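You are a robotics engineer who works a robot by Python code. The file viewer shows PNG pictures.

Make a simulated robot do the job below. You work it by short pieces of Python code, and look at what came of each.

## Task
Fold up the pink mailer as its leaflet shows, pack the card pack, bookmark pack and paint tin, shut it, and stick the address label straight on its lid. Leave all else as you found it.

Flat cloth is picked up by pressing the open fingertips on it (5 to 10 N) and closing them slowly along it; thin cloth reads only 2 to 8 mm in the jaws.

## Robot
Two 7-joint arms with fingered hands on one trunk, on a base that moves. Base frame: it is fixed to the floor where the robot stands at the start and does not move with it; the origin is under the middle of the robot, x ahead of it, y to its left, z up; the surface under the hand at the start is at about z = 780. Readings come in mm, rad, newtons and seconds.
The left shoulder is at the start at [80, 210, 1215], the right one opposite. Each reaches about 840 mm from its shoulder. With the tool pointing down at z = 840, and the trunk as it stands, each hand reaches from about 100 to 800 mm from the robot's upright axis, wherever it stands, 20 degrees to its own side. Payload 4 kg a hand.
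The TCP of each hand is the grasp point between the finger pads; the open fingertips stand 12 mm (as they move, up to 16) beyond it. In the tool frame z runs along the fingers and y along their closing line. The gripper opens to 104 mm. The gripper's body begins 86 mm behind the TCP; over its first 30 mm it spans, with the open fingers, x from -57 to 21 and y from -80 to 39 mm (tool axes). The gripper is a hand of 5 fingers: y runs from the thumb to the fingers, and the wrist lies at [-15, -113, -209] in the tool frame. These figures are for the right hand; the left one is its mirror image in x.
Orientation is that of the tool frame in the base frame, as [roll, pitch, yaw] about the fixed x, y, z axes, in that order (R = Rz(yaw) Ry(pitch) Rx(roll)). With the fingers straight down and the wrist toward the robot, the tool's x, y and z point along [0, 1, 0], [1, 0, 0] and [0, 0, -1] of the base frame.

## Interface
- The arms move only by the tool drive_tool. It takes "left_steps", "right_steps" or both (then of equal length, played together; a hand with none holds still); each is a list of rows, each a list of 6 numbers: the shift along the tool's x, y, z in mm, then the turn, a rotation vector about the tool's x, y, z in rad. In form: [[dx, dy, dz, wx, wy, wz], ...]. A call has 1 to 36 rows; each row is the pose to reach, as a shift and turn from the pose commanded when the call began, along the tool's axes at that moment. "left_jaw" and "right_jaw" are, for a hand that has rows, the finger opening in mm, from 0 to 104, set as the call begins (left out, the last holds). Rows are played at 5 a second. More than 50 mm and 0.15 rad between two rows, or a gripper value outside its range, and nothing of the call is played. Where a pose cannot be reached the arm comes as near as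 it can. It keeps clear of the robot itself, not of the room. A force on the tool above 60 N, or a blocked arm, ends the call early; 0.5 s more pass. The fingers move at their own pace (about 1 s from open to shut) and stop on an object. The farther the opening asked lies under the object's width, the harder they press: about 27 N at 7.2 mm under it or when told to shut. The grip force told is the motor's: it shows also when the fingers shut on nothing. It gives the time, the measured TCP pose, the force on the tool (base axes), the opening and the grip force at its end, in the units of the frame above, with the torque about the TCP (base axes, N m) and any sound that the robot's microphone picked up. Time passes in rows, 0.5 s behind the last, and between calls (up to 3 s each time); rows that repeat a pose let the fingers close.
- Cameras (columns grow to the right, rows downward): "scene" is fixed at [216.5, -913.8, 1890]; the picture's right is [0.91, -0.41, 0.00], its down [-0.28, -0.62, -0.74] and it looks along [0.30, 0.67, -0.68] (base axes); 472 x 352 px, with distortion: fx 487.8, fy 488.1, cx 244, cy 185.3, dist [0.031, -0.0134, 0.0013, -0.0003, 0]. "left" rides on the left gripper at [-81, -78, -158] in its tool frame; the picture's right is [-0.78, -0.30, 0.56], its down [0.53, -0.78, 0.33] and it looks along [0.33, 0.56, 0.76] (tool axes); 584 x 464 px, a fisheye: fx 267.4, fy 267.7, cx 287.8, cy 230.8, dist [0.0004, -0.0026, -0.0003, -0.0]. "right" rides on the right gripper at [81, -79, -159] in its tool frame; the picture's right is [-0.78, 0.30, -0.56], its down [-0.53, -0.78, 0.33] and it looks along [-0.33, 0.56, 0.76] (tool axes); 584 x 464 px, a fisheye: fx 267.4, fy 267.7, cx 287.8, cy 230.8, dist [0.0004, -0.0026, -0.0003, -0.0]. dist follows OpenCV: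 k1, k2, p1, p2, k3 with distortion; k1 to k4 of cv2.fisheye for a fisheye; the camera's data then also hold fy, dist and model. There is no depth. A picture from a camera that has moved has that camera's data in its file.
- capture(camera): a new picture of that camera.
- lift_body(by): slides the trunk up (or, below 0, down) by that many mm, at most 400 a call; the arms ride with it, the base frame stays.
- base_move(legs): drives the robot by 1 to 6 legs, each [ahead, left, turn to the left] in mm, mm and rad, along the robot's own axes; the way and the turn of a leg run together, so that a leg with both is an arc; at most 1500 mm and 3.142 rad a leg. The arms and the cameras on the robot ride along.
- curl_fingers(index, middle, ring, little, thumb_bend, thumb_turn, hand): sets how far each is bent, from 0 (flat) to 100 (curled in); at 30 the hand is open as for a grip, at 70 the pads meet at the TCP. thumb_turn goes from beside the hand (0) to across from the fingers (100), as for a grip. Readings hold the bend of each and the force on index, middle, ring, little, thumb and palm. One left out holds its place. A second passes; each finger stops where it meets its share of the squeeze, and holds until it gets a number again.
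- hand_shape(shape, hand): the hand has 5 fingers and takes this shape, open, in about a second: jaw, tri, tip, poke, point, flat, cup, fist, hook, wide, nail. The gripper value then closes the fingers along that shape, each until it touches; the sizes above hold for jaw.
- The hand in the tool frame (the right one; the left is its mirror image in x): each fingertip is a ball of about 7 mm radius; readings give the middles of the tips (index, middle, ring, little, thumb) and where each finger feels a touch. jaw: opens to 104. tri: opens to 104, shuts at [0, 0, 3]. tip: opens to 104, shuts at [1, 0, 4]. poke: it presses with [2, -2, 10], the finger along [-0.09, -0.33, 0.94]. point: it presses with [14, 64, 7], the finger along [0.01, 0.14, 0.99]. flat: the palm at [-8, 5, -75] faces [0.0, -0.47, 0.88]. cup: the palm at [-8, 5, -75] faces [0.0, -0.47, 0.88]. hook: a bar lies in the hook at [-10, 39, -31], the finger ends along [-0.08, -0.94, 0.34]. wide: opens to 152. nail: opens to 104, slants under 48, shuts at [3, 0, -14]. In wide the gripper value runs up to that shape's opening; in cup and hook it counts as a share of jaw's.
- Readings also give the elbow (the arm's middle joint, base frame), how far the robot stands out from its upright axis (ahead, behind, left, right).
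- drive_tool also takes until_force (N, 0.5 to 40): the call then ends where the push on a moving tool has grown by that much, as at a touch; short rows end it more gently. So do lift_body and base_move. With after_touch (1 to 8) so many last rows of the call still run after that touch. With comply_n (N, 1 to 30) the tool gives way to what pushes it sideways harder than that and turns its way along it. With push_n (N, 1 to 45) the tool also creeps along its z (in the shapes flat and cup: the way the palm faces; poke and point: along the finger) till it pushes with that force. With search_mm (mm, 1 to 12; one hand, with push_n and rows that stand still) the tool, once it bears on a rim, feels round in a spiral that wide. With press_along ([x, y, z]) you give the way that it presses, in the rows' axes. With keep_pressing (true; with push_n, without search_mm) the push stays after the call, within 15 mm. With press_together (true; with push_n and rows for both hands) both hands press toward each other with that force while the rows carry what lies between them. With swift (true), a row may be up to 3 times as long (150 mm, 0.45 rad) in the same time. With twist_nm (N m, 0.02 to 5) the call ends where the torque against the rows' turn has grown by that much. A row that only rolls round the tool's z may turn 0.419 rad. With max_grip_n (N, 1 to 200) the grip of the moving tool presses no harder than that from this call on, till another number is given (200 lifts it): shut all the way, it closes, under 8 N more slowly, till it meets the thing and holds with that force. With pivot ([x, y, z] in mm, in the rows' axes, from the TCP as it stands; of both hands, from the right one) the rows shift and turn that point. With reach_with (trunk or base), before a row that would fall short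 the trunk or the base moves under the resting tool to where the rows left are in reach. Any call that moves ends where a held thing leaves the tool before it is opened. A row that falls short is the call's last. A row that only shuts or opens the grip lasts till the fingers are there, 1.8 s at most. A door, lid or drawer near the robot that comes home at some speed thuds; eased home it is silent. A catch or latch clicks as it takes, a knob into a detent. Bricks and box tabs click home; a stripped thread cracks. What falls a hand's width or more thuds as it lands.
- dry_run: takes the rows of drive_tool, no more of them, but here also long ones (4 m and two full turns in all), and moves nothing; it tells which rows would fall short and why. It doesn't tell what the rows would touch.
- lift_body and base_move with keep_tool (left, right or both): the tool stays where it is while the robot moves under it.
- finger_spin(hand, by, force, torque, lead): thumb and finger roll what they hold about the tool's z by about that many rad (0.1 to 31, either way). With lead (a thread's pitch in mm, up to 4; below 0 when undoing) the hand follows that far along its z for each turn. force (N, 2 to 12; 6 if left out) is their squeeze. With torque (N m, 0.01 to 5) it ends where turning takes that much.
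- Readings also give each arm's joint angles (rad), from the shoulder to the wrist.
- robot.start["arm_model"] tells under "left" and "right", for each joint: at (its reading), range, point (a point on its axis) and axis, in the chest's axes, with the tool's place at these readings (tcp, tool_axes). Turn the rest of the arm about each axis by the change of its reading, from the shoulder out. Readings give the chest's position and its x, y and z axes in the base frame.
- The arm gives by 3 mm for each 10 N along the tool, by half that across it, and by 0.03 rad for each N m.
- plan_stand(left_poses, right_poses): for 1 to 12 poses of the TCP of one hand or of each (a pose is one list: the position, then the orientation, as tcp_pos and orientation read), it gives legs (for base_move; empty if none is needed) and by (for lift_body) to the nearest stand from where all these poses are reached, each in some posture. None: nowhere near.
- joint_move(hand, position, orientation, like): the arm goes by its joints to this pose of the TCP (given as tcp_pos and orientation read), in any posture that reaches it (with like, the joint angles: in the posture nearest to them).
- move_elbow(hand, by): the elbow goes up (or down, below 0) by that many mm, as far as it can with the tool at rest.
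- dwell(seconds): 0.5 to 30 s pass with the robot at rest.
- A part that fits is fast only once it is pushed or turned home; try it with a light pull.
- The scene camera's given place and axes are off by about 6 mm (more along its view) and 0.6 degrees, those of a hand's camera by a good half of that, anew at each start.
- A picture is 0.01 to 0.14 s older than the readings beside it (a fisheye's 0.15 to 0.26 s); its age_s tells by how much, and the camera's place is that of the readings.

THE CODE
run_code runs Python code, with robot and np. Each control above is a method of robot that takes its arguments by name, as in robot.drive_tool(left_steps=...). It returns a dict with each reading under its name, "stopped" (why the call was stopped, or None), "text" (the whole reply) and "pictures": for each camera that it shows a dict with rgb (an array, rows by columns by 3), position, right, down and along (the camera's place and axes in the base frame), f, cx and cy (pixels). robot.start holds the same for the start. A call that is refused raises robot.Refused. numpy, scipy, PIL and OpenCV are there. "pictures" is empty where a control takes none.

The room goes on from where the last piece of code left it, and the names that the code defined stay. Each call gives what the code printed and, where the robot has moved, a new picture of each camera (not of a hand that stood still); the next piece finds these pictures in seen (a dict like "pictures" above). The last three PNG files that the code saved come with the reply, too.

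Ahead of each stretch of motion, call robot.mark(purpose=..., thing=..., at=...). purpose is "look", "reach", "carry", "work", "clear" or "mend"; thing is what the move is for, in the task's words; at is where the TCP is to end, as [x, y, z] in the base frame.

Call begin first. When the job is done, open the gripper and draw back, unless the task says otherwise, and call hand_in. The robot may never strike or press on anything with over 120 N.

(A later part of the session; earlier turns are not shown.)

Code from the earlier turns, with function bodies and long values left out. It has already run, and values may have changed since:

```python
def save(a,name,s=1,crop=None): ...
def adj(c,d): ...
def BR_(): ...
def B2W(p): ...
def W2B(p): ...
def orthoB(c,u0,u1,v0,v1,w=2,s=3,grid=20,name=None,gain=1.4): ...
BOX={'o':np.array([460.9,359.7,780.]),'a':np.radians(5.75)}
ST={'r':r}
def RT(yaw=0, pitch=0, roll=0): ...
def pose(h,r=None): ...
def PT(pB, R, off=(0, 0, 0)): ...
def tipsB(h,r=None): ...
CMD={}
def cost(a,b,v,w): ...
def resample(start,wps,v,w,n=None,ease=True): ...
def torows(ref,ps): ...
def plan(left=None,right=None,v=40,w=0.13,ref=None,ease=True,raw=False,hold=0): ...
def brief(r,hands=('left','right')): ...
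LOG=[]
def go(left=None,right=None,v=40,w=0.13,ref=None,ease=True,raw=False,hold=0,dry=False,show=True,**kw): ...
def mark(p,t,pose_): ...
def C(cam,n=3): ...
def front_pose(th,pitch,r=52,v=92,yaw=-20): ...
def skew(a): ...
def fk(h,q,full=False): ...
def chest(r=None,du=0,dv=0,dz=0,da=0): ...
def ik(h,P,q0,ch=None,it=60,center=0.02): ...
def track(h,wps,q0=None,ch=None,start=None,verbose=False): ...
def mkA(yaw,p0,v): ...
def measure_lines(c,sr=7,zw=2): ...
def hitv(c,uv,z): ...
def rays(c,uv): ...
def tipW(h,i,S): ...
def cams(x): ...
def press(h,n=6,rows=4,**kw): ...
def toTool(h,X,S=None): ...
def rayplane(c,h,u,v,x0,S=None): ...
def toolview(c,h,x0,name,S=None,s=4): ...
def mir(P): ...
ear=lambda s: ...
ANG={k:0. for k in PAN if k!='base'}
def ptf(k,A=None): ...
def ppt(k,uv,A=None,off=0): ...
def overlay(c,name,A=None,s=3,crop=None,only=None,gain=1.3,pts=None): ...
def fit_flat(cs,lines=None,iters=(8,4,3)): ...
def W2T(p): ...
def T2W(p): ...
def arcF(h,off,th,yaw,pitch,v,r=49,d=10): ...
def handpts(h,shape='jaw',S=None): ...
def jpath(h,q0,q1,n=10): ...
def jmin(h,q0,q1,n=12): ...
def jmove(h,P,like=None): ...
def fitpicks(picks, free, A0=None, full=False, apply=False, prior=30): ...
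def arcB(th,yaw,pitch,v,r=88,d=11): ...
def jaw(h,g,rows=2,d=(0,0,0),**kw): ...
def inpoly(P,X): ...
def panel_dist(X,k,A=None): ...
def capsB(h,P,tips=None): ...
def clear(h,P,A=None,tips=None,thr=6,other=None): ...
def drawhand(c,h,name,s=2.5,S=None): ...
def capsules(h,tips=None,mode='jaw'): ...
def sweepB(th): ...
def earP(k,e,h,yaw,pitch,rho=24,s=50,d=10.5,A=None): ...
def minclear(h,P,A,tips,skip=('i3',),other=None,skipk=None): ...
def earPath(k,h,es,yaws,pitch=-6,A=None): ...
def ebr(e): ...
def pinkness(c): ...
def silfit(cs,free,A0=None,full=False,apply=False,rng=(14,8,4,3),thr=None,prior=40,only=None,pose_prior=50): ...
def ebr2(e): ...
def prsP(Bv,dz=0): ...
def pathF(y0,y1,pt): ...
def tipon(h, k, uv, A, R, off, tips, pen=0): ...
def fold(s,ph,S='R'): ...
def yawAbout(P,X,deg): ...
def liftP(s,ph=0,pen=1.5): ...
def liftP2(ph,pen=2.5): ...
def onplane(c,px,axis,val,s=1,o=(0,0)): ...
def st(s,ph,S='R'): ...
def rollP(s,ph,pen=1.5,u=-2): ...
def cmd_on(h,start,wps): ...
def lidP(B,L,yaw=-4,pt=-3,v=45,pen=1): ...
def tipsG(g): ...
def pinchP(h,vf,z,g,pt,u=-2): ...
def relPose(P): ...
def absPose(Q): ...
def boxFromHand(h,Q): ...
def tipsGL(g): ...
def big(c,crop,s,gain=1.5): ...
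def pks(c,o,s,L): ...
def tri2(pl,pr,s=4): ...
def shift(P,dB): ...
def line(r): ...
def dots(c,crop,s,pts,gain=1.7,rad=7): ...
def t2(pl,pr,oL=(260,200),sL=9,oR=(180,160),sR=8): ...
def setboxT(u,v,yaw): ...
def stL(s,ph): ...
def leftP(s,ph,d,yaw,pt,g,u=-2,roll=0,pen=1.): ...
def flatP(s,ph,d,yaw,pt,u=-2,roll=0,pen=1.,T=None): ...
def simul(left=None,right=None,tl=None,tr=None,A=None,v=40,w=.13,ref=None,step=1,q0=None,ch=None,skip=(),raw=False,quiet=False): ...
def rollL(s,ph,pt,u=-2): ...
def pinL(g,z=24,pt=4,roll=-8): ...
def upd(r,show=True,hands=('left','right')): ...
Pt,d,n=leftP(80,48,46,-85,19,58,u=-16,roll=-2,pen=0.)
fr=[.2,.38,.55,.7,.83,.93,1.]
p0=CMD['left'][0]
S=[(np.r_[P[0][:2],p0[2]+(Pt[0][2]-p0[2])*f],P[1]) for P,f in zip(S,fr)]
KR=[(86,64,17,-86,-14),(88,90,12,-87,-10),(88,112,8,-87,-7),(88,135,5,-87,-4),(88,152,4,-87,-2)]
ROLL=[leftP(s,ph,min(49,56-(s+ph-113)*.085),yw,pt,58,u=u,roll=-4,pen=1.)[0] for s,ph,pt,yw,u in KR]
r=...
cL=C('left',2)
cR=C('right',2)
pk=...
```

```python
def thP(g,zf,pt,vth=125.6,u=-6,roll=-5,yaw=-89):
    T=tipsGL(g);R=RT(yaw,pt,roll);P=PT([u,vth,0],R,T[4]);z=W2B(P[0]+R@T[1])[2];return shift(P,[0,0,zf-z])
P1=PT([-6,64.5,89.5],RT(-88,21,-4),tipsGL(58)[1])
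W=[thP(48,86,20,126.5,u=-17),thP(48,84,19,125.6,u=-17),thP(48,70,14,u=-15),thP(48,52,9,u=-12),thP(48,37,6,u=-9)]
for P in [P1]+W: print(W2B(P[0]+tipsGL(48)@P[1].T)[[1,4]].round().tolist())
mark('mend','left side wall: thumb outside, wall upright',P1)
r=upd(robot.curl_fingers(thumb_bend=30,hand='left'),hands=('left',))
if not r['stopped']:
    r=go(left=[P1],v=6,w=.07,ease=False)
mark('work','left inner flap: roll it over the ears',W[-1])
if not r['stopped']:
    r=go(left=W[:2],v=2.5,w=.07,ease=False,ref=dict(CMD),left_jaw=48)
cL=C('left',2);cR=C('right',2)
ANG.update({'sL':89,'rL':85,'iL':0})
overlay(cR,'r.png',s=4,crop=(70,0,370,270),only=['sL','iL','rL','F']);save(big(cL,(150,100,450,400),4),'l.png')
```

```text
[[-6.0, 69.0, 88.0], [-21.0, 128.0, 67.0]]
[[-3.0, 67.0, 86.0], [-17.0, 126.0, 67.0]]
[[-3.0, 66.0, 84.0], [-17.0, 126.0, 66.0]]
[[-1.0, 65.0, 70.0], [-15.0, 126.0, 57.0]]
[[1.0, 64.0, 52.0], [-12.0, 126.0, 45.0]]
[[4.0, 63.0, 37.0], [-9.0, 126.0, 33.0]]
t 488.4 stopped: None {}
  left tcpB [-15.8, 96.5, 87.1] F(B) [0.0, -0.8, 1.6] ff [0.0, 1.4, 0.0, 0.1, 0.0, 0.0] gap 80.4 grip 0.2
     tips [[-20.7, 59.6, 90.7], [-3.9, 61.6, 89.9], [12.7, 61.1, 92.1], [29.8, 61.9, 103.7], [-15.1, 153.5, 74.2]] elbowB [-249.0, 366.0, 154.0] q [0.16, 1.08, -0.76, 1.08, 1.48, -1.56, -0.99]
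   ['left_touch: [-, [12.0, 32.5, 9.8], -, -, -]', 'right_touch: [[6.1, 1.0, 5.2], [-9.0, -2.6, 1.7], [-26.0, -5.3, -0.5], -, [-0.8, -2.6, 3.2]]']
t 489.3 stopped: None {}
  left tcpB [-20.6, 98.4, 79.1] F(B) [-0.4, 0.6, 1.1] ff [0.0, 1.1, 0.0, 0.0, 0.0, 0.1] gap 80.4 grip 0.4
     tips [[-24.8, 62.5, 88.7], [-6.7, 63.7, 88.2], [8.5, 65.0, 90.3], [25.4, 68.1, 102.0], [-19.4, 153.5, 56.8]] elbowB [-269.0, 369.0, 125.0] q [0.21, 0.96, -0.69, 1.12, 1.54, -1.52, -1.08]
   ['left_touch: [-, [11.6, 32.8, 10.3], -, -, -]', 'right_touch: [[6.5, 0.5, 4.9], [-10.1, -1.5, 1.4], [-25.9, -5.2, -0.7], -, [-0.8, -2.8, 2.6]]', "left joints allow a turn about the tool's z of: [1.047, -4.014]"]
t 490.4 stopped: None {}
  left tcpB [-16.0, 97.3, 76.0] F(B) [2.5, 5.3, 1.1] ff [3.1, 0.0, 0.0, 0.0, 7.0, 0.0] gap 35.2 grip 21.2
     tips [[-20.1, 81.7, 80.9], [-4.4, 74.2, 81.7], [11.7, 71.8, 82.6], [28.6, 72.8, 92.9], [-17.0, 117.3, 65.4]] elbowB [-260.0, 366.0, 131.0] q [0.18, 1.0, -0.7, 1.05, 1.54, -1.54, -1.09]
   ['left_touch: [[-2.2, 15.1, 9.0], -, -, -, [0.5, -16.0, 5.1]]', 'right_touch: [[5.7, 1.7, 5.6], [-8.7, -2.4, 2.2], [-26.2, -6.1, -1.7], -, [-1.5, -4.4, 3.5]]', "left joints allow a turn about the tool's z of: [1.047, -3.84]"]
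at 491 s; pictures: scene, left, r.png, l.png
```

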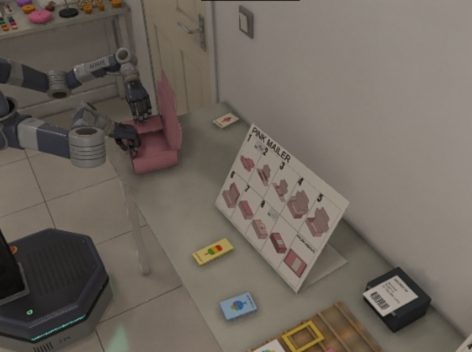

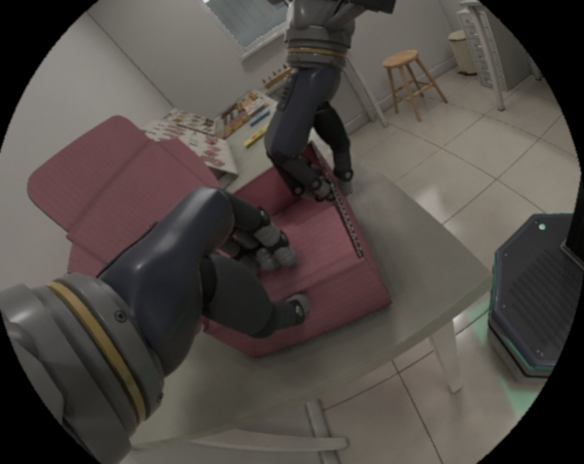

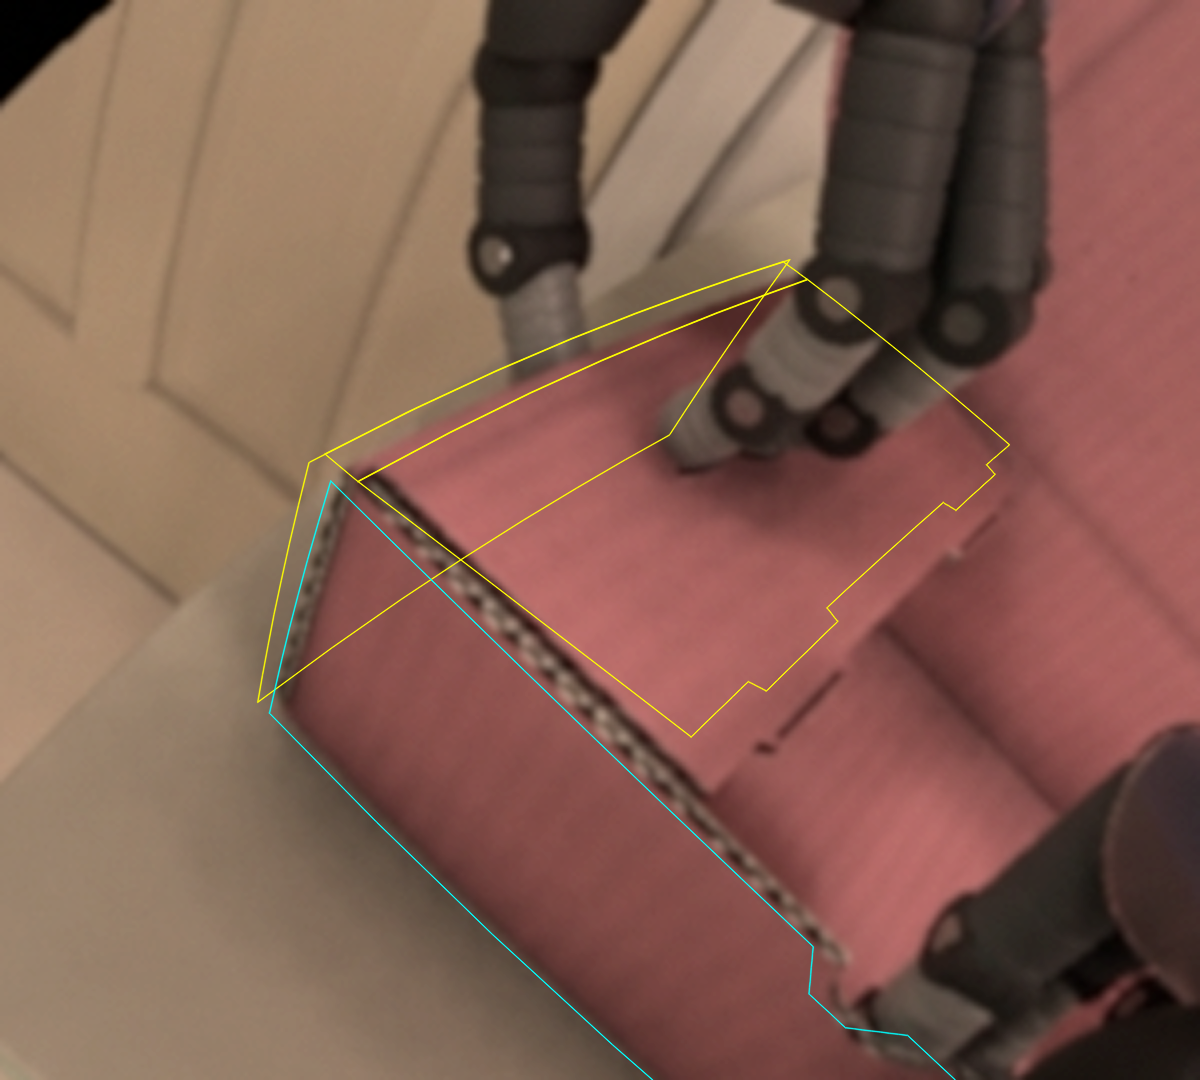

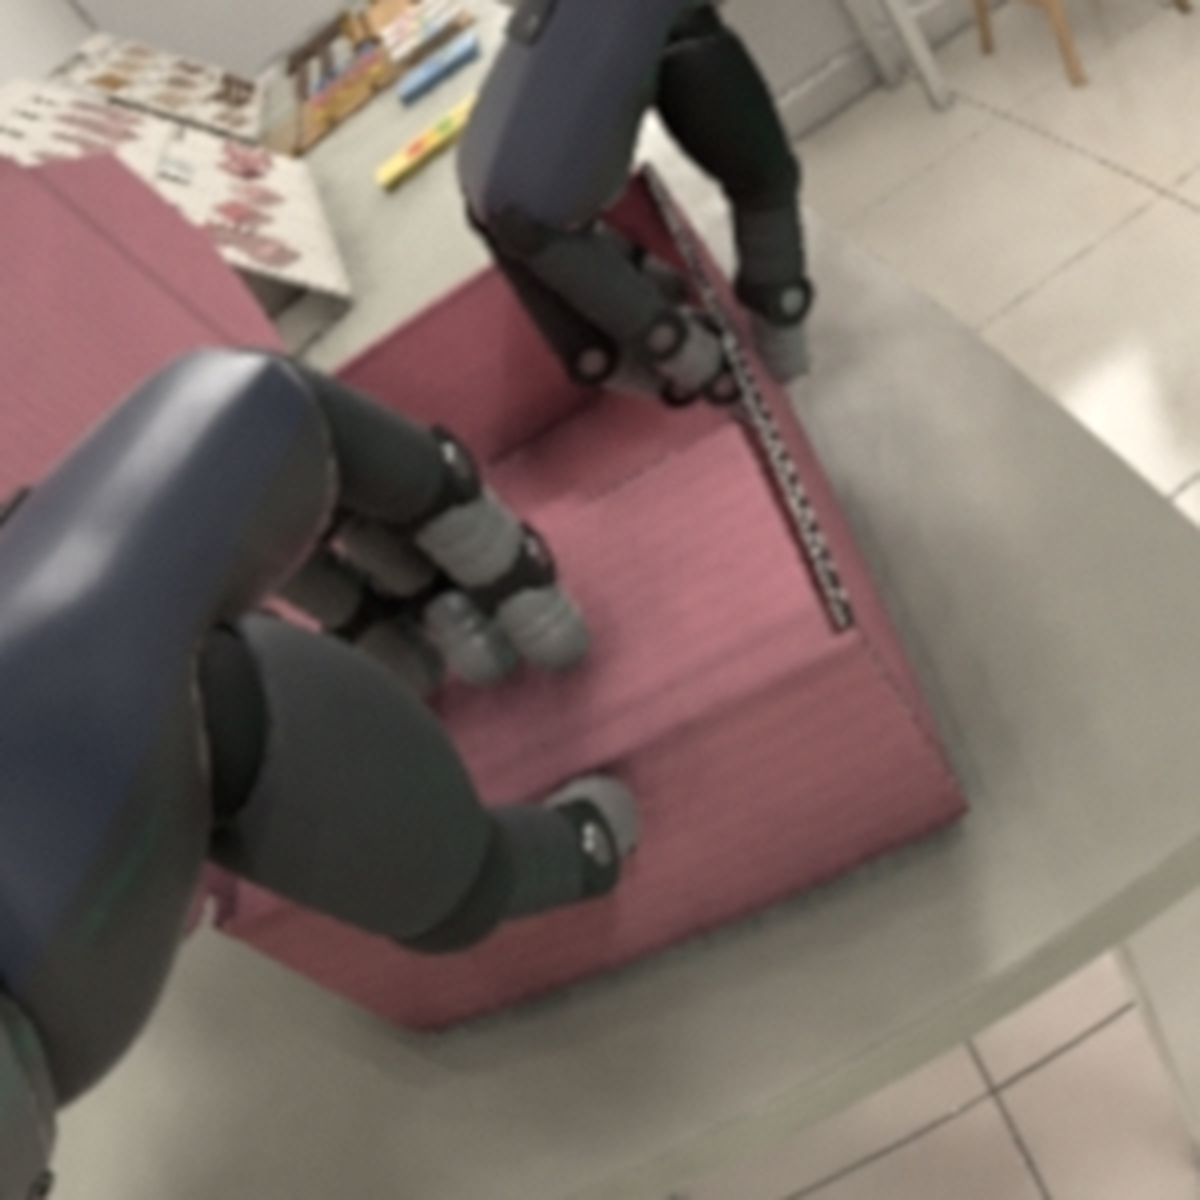

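```python
P2=thP(52,82,17,124.5,u=-17)
r=go(left=[P2],v=2.5,w=.04,ease=False,ref=dict(CMD),left_jaw=52,hold=1,max_grip_n=6)
cL=C('left',2);cR=C('right',2)
overlay(cR,'r.png',s=4,crop=(70,0,370,270),only=['sL','iL','rL','F']);save(big(cL,(150,100,450,400),4),'l.png')
```

```text
t 491.7 stopped: None {}
  left tcpB [-17.0, 93.4, 76.2] F(B) [0.1, 0.7, 2.5] ff [0.0, 0.9, 0.0, 0.1, 0.0, 0.1] gap 51.8 grip 0.0
     tips [[-22.7, 62.5, 81.4], [-4.2, 58.5, 82.7], [12.4, 61.1, 82.5], [27.9, 63.4, 94.4], [-18.9, 129.3, 63.2]] elbowB [-256.0, 363.0, 134.0] q [0.16, 1.02, -0.72, 1.07, 1.52, -1.54, -1.05]
   ['left_touch: [-, [15.1, 35.2, 11.7], -, -, -]', 'right_touch: [[5.1, -0.6, 3.0], [-8.0, -3.0, 1.6], [-25.7, -5.9, -1.3], -, [-1.8, -4.1, 3.4]]', "left joints allow a turn about the tool's z of: [1.047, -3.665]"]
at 492 s; pictures: scene, left, r.png, l.png
```

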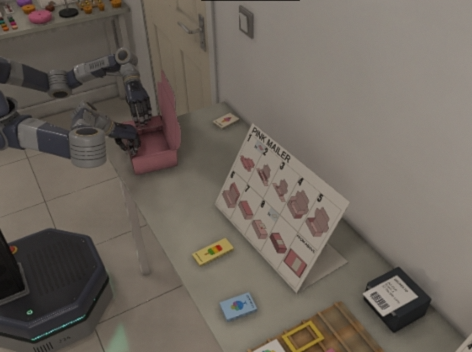

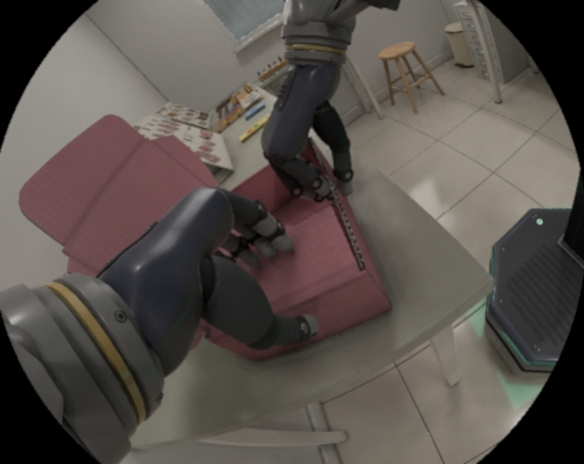

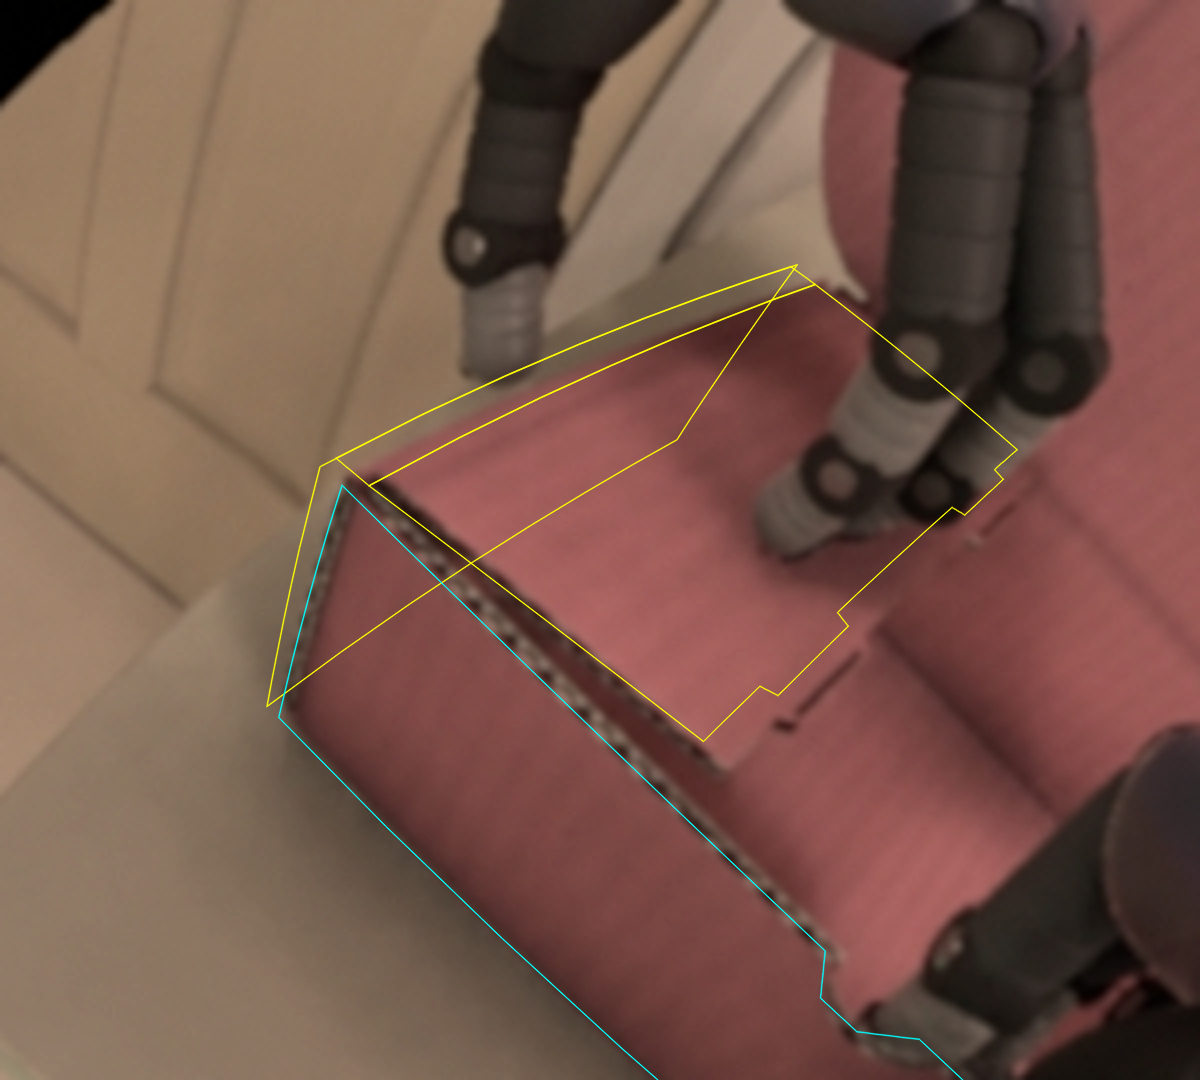

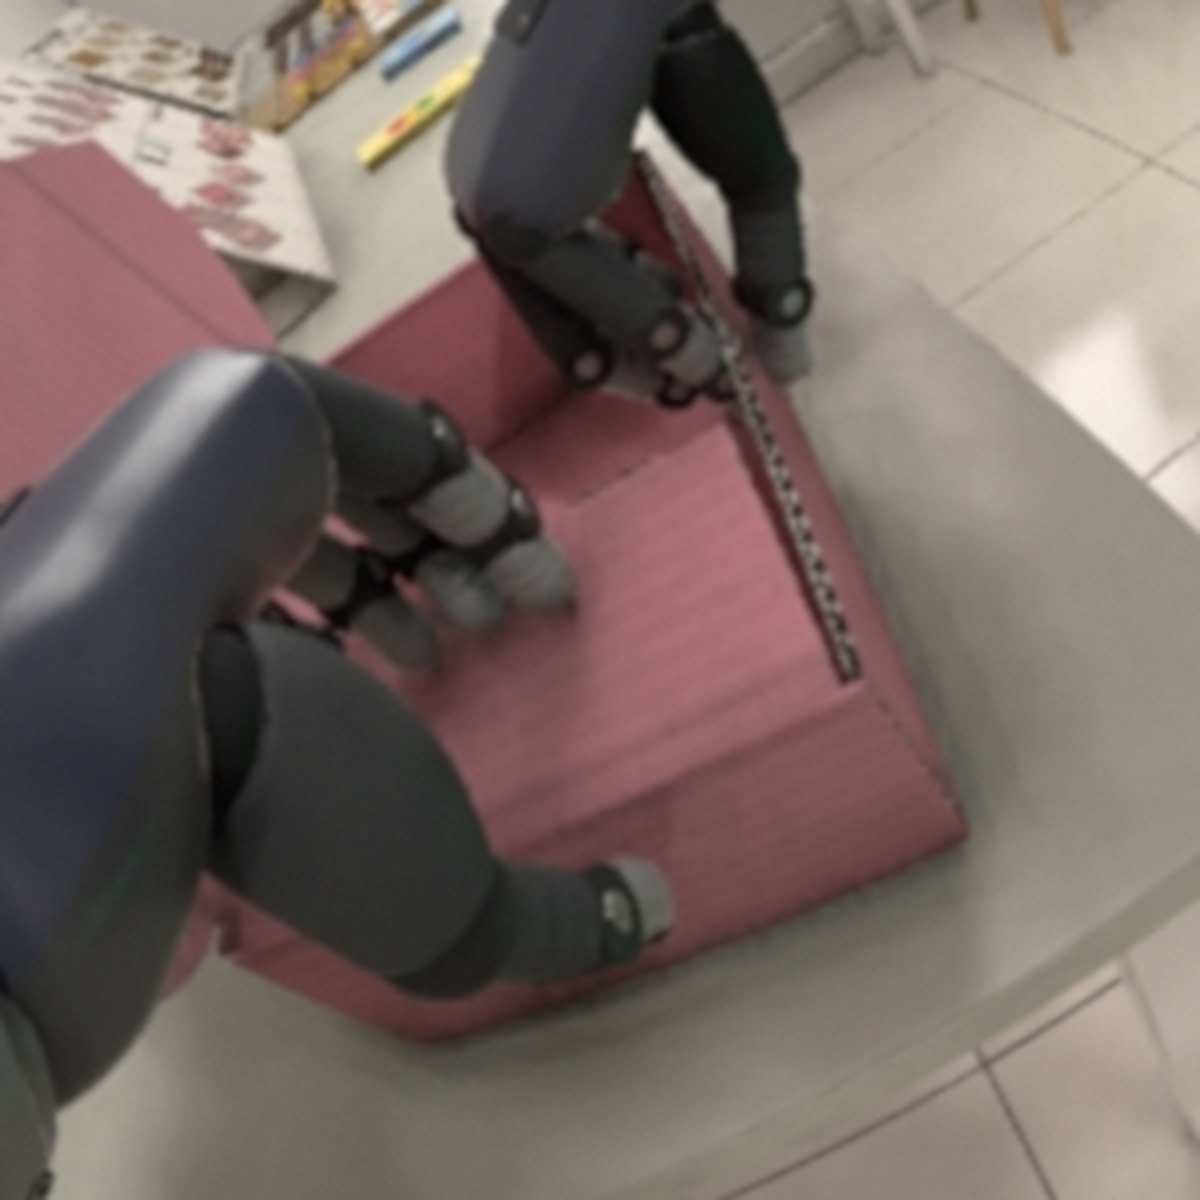

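```python
pk=pks(cR,(70,0),4,[('base',(-74.4,116),(283,712)),('F',(-141.4,112.5),(362,490)),('iL',(-68,257),(725,772)),('F',(-141.4,10),(840,962))])+\
   pks(cL,(150,100),4,[('base',(-74.4,116),(968,835)),('sL',(-74.6,183.5),(864,682)),('iL',(-68,257),(730,420)),('base',(74.4,116),(428,1042)),('sL',(74.6,183.5),(228,957))])
A,R,t=fitpicks(pk,['F','sL','rL'],apply=True,prior=15)
print(W2T(BOX['o']),np.degrees(BOX['a'])-5.81,tipsB('left').round(1).tolist())
T52=np.array(ST['r']['left_fingertips']);print(T52.tolist())
def thP2(T,zf,pt,vth=126.,u=-6,roll=-5,yaw=-89):
    R=RT(yaw,pt,roll);P=PT([u,vth,0],R,T[4]);z=W2B(P[0]+R@T[1])[2];return shift(P,[0,0,zf-z])
W=[thP2(T52,74,15,127.5,u=-17),thP2(T52,60,11,127.5,u=-15),thP2(T52,48,8,131,u=-13),thP2(T52,37,6,139,u=-11)]
for P in W: print(W2B(P[0]+T52@P[1].T)[[0,1,4]].round().tolist())
r=go(left=W,v=5,w=.05,ease=False,ref=dict(CMD),until_force=7)
cL=C('left',2);cR=C('right',2)
ANG.update({'sL':89,'rL':88,'iL':55})
overlay(cR,'r.png',s=4,crop=(70,0,370,270),only=['sL','iL','rL','F']);save(big(cL,(150,100,450,400),4),'l.png')
```

```text
pose [ 0.1 -3.9 -0.8] {'F': np.float64(90.6), 'sL': np.float64(90.4), 'rL': np.float64(85.8)} res [[-0.1, -0.5], [0.0, 0.2], [-1.0, -0.2], [-0.1, -0.1], [0.0, -0.6], [0.1, -0.6], [-1.3, 0.1], [-1.3, 0.1], [0.8, -0.4]]
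[ 38.42111713 168.53228964   0.        ] -9.993089087764167 [[-23.8, 66.1, 81.4], [-5.2, 62.4, 82.7], [11.3, 65.2, 82.5], [26.8, 67.7, 94.4], [-20.9, 132.9, 63.2]]
[[-6.7, 30.9, 4.4], [11.6, 35.8, 3.0], [28.2, 33.9, 1.2], [42.7, 35.8, -12.0], [-0.2, -38.1, 2.2]]
[[-21.0, 60.0, 73.0], [-2.0, 56.0, 74.0], [-17.0, 127.0, 57.0]]
[[-19.0, 59.0, 59.0], [-1.0, 55.0, 60.0], [-15.0, 127.0, 48.0]]
[[-18.0, 62.0, 48.0], [1.0, 58.0, 48.0], [-13.0, 131.0, 40.0]]
[[-16.0, 70.0, 37.0], [3.0, 66.0, 37.0], [-11.0, 139.0, 31.0]]
t 493.6 stopped: stopped in row 6 (left hand): the force on the tool changed by as much as was asked; the commanded pose now lies on the row's line, as far along as the tool got {}
  left tcpB [-14.9, 93.1, 61.1] F(B) [-0.0, 1.8, 1.0] ff [0.1, 0.1, 1.3, 0.0, 1.0, 0.0] gap 50.4 grip 1.9
     tips [[-20.4, 62.7, 63.4], [-3.3, 57.4, 63.9], [13.2, 63.7, 64.8], [29.0, 65.9, 75.9], [-16.6, 124.1, 51.0]] elbowB [-254.0, 356.0, 142.0] q [0.12, 1.05, -0.75, 1.02, 1.47, -1.54, -1.06]
   ['left_touch: [-, -, [30.5, 29.9, 8.0], -, [0.3, -25.4, 4.2]]', 'right_touch: [[6.1, 1.0, 5.0], [-9.2, -3.2, 1.1], [-25.3, -6.1, -0.7], -, [-1.3, -4.0, 3.6]]', "left joints allow a turn about the tool's z of: [0.873, -2.443]", "stopped in row 6 (left hand): the force on the tool changed by as much as was asked; the commanded pose now lies on the row's line, as far along as the tool got"]
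at 494 s; pictures: scene, left, r.png, l.png
```

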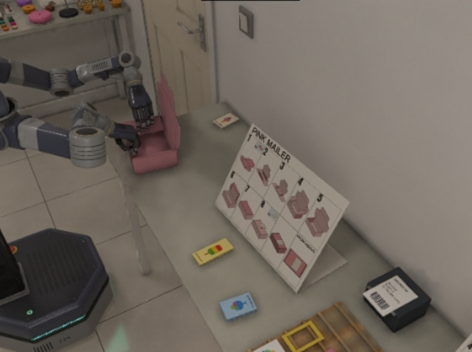

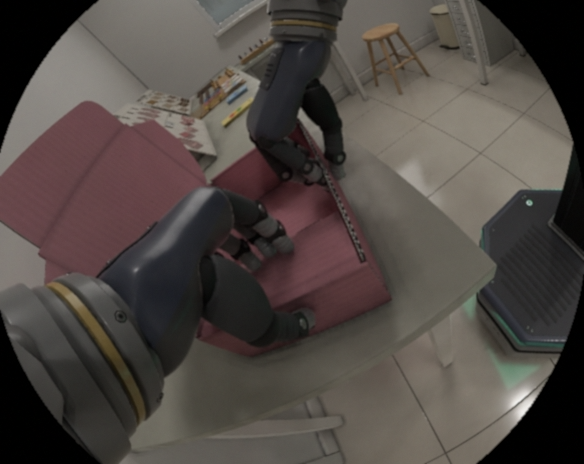

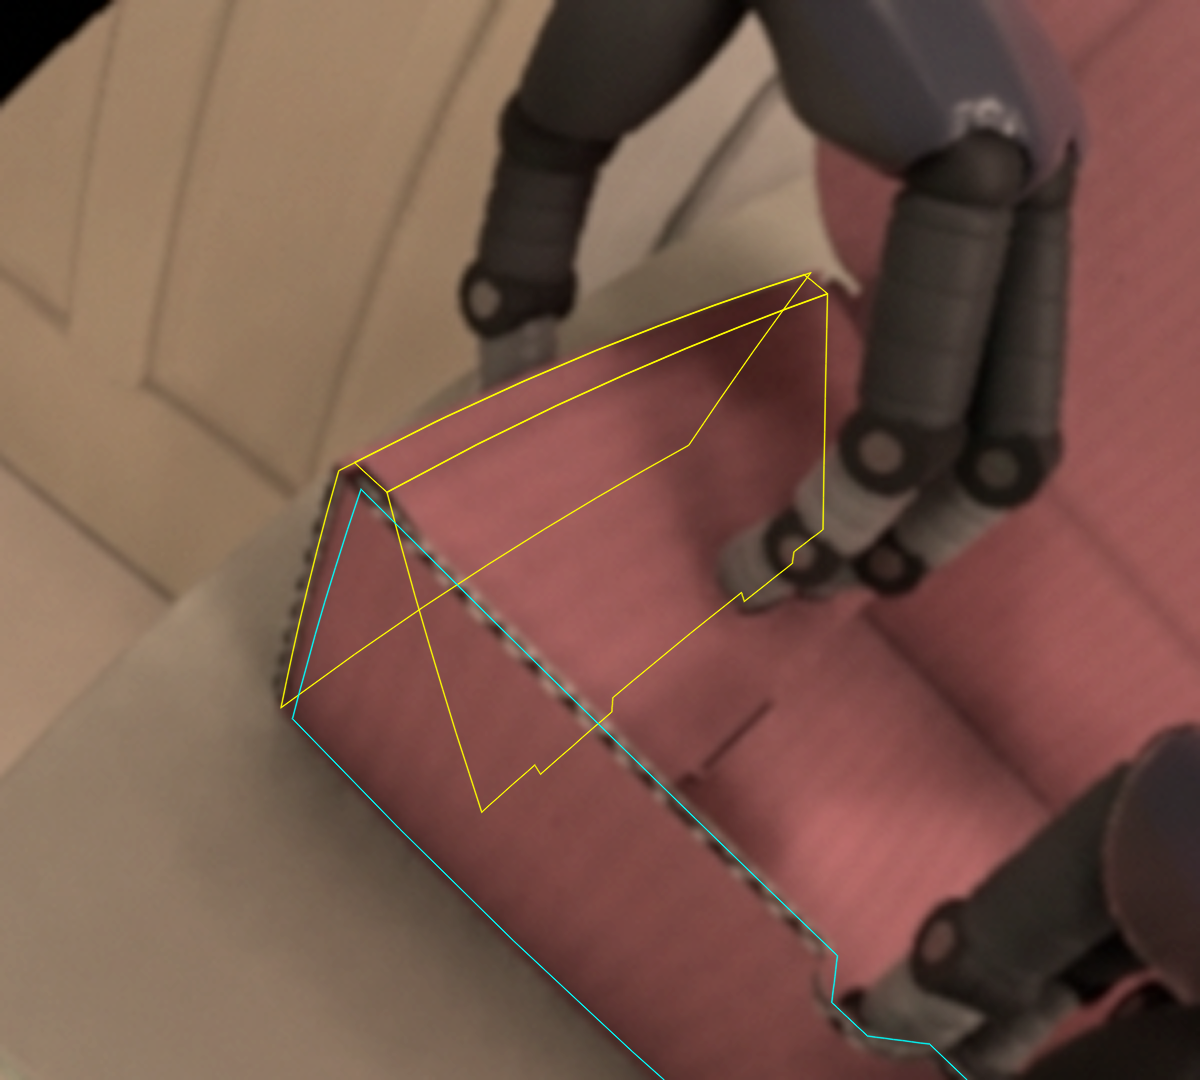

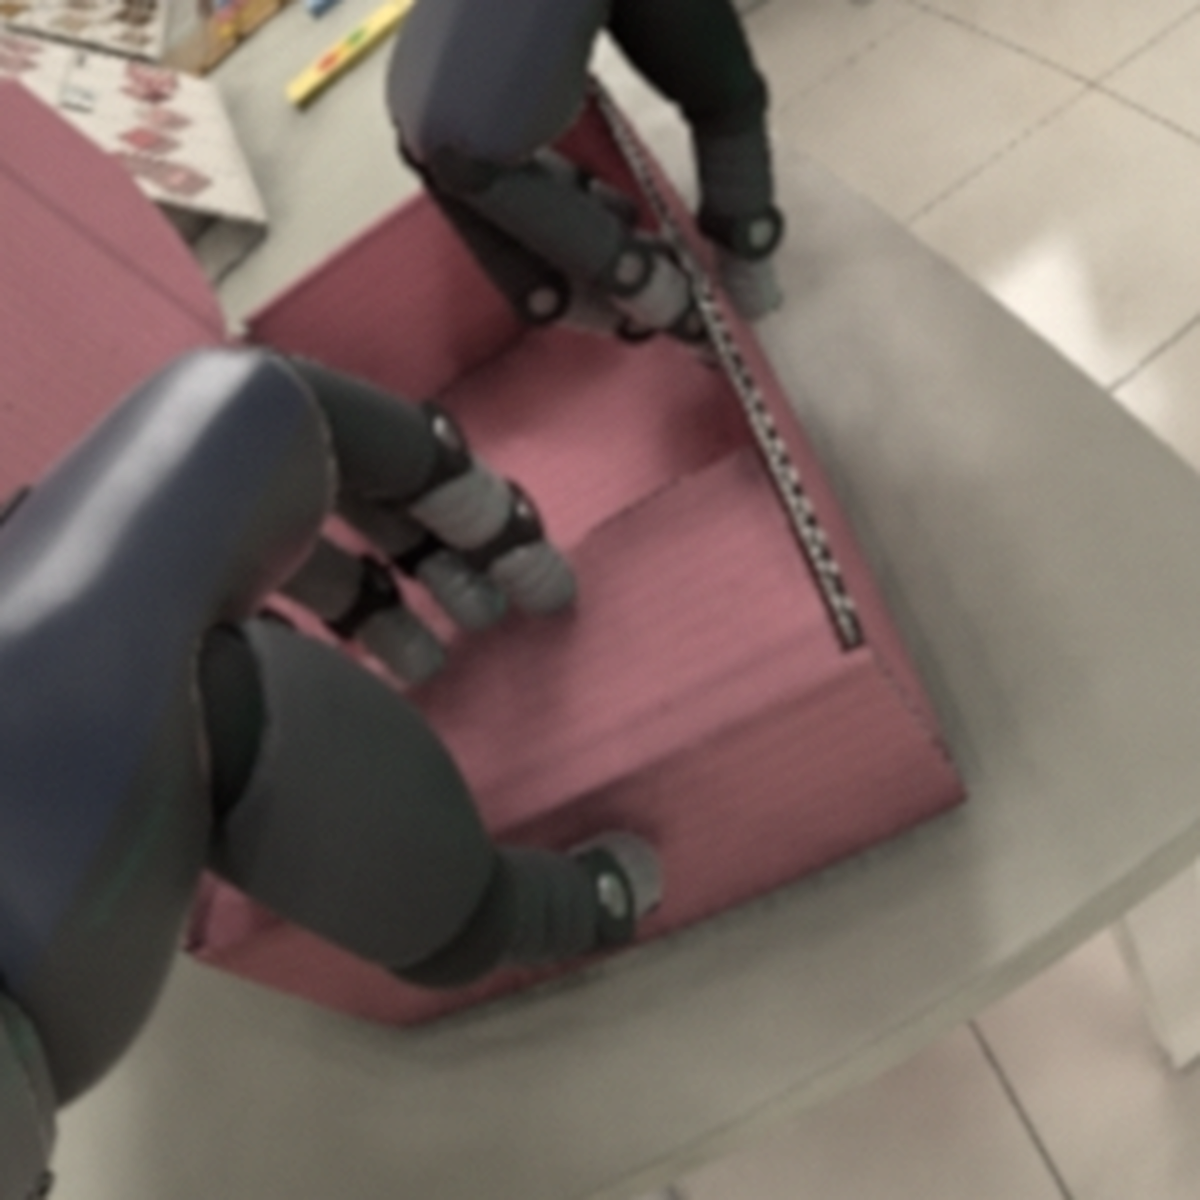

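```python
T52=tipsGL(52)
def fP(T,v,z,pt,u=2,roll=-5,yaw=-89): return PT([u,v,z],RT(yaw,pt,roll),T[1])
W=[fP(T52,64,53,9,-1),fP(T52,71,41,6,1),fP(T52,80,31,4,3),fP(T52,88,25,3,4)]
for P in W: print(W2B(P[0]+T52@P[1].T)[[0,1,4]].round().tolist(),clear('left',P,{**ANG,'sL':89,'rL':88,'iL':88},T52,thr=4))
r=go(left=W,v=5,w=.05,ease=False,until_force=12)
cL=C('left',2);cR=C('right',2)
ANG.update({'sL':89,'rL':88,'iL':75})
overlay(cR,'r.png',s=4,crop=(70,0,370,270),only=['sL','iL','rL','F']);save(big(cL,(150,100,450,400),4),'l.png')
```

```text
[[-18.0, 64.0, 54.0], [-1.0, 64.0, 53.0], [-14.0, 130.0, 45.0]] {'sL:t3': 3}
[[-16.0, 71.0, 42.0], [1.0, 71.0, 41.0], [-12.0, 137.0, 36.0]] {}
[[-14.0, 80.0, 32.0], [3.0, 80.0, 31.0], [-10.0, 146.0, 29.0]] {}
[[-13.0, 88.0, 26.0], [4.0, 88.0, 25.0], [-9.0, 154.0, 24.0]] {}
t 495.9 stopped: None {}
  left tcpB [-5.8, 119.8, 29.1] F(B) [-1.8, -2.2, 3.5] ff [0.8, 2.9, 0.3, 0.0, 0.0, 0.1] gap 51.8 grip 0.1
     tips [[-11.0, 86.4, 28.0], [5.2, 87.0, 25.4], [21.6, 86.9, 29.3], [38.8, 85.7, 39.0], [-6.7, 153.7, 24.0]] elbowB [-249.0, 360.0, 153.0] q [0.12, 1.08, -0.81, 0.94, 1.38, -1.56, -1.1]
   ['left_touch: [[-6.3, 28.0, 5.1], [10.9, 27.9, 6.4], -, -, -]', 'right_touch: [[5.8, 0.9, 4.3], [-8.6, -2.1, 2.1], [-25.1, -5.8, -0.9], -, [-0.9, -2.2, 3.5]]', "left joints allow a turn about the tool's z of: [0.698, -3.491]"]
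at 496 s; pictures: scene, left, r.png, l.png
```

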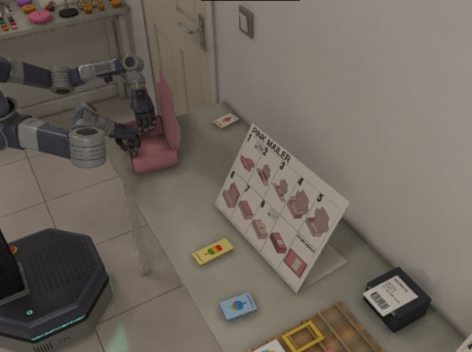

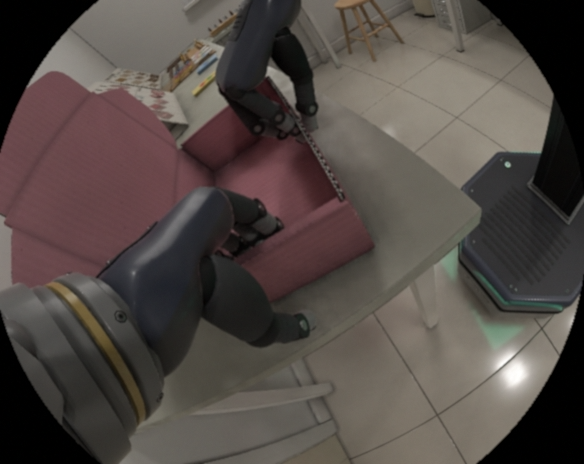

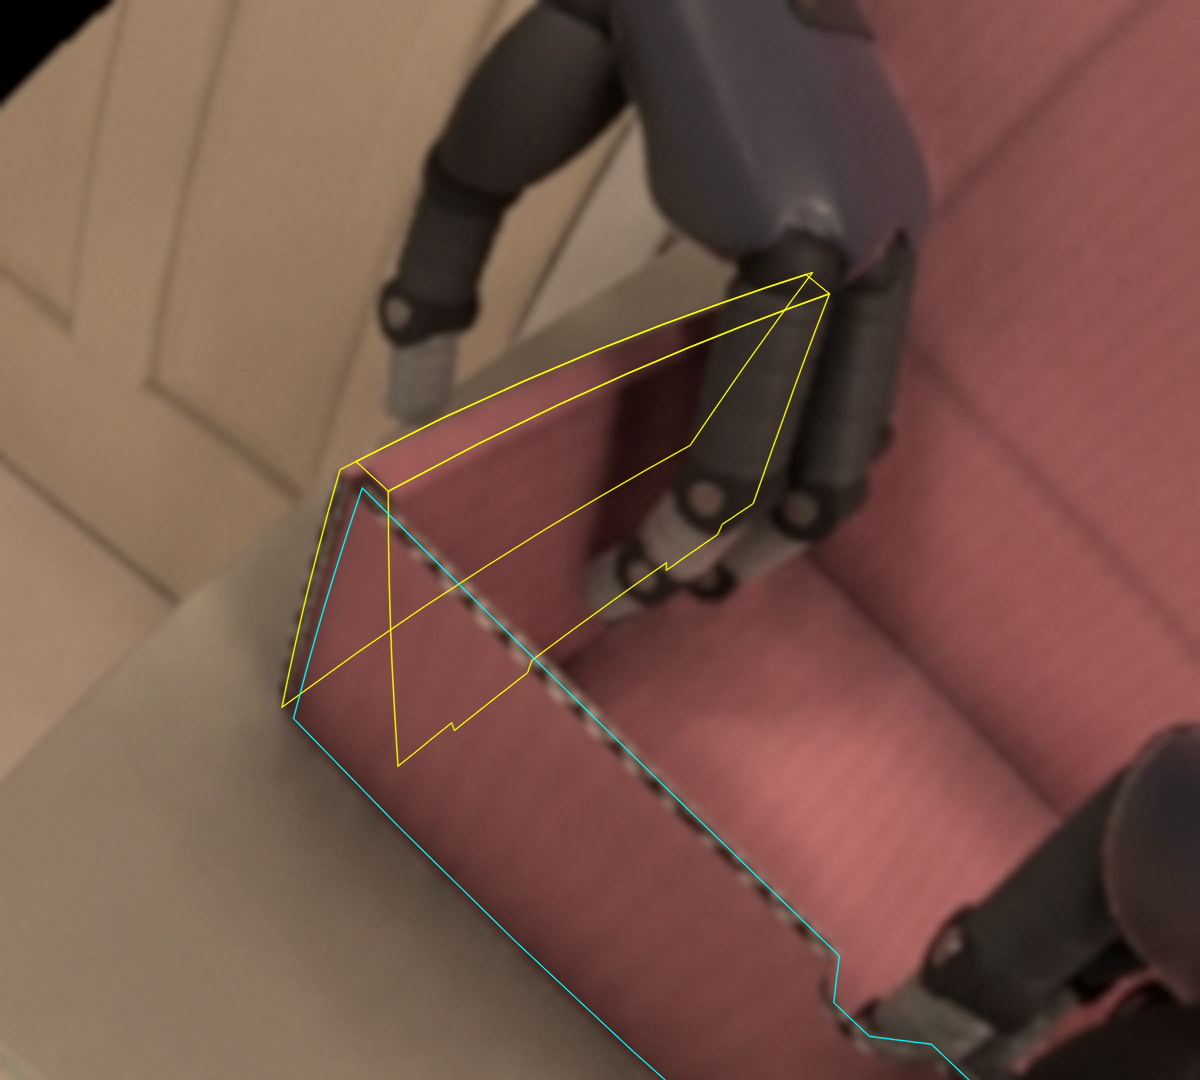

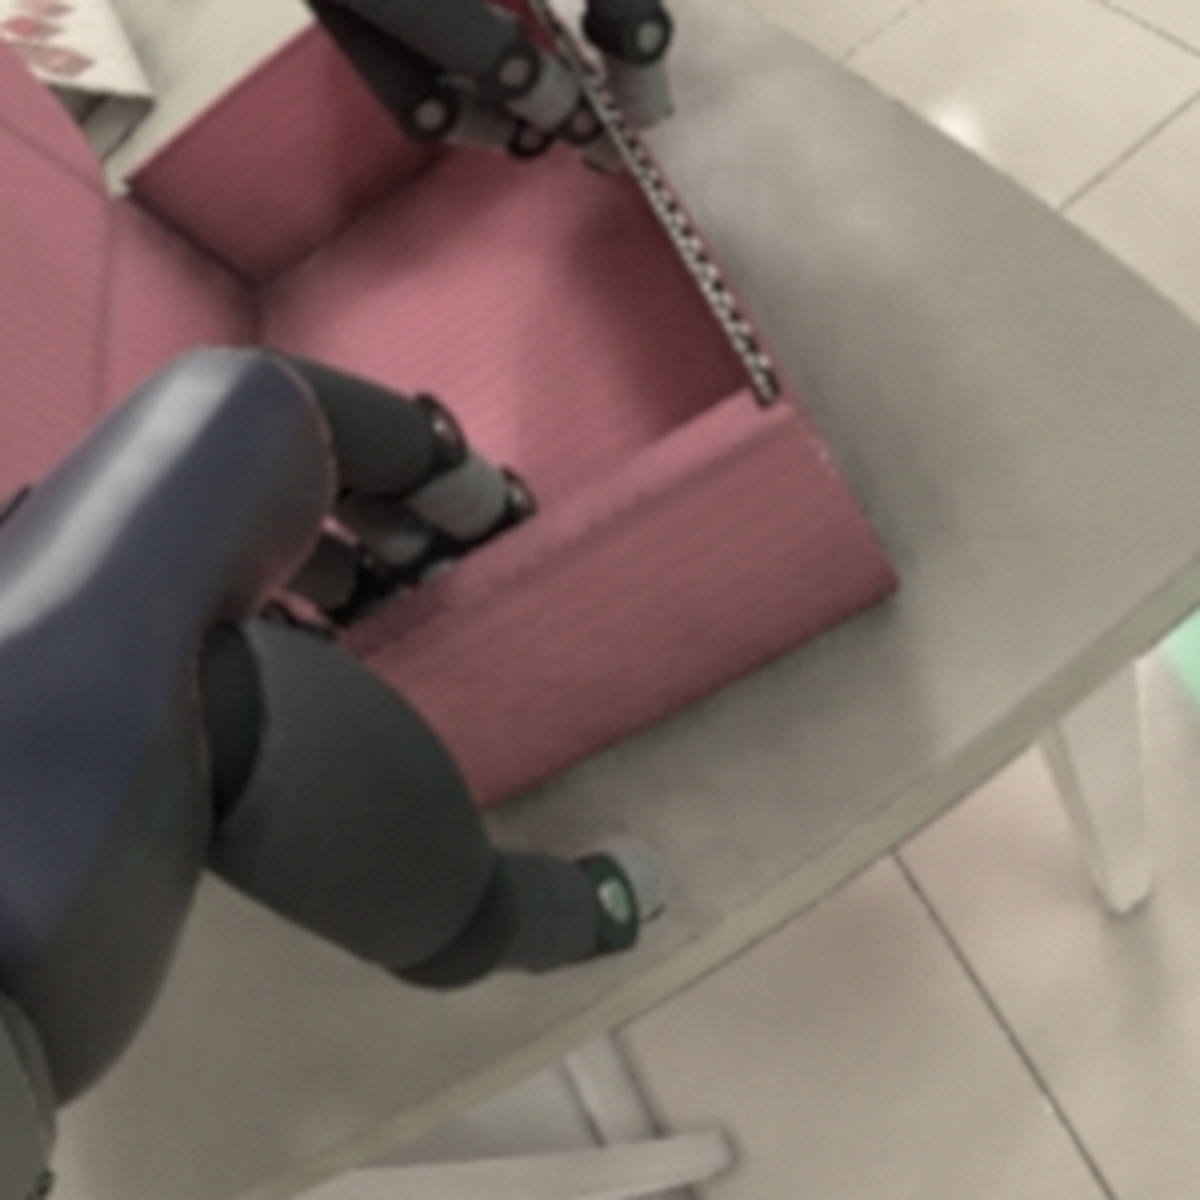

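```python
Pp=pinL(6,z=24,pt=4,roll=-7)
mark('work','left inner flap: tabs into the slots',Pp)
r=go(left=[Pp],v=2,w=.03,ease=False,ref=dict(CMD),left_jaw=3,max_grip_n=8,hold=4)
brief(r,('right',))
cL=C('left',2);cR=C('right',2)
ANG.update({'sL':90,'rL':90,'iL':90})
overlay(cR,'r.png',s=4,crop=(70,0,370,270),only=['sL','iL','rL','F']);save(big(cL,(150,100,450,400),4),'l.png')
```

```text
t 498.2 stopped: None {}
  left tcpB [-4.2, 114.2, 23.7] F(B) [-0.9, -1.2, 1.4] ff [0.4, 0.5, 0.5, 0.1, 0.0, 0.0] gap 36.9 grip 3.3
     tips [[-10.6, 80.0, 23.0], [6.5, 79.4, 22.2], [22.6, 79.9, 22.0], [39.3, 81.0, 33.1], [-4.6, 129.0, 19.6]] elbowB [-243.0, 348.0, 155.0] q [0.08, 1.09, -0.79, 0.86, 1.41, -1.57, -1.14]
   ['left_touch: [[-5.1, 28.1, 5.8], [10.8, 28.5, 6.1], [26.9, 28.2, 2.8], -, -]', 'right_touch: [[5.5, 0.9, 4.9], [-9.2, -2.0, 2.6], [-25.8, -6.6, -0.8], -, [-1.5, -4.4, 4.0]]', "left joints allow a turn about the tool's z of: [0.524, -3.491]"]
t 498.2 stopped: None {}
  right tcpB [-71.6, -20.4, 39.2] F(B) [0.3, 0.4, 0.9] ff [9.9, 1.2, 1.3, 0.1, 11.8, 0.0] gap 0.0 grip 12.1
     tips [[-67.6, -14.3, 34.4], [-65.6, -29.7, 37.4], [-65.7, -46.6, 38.7], [-60.6, -61.7, 51.6], [-80.2, -23.0, 35.0]] elbowB [-196.0, -350.0, 325.0] q [0.86, 1.61, -1.88, 2.15, 0.72, -1.16, 1.51]
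   ['left_touch: [[-5.1, 28.1, 5.8], [10.8, 28.5, 6.1], [26.9, 28.2, 2.8], -, -]', 'right_touch: [[5.5, 0.9, 4.9], [-9.2, -2.0, 2.6], [-25.8, -6.6, -0.8], -, [-1.5, -4.4, 4.0]]', "left joints allow a turn about the tool's z of: [0.524, -3.491]"]
at 499 s; pictures: scene, left, r.png, l.png
```

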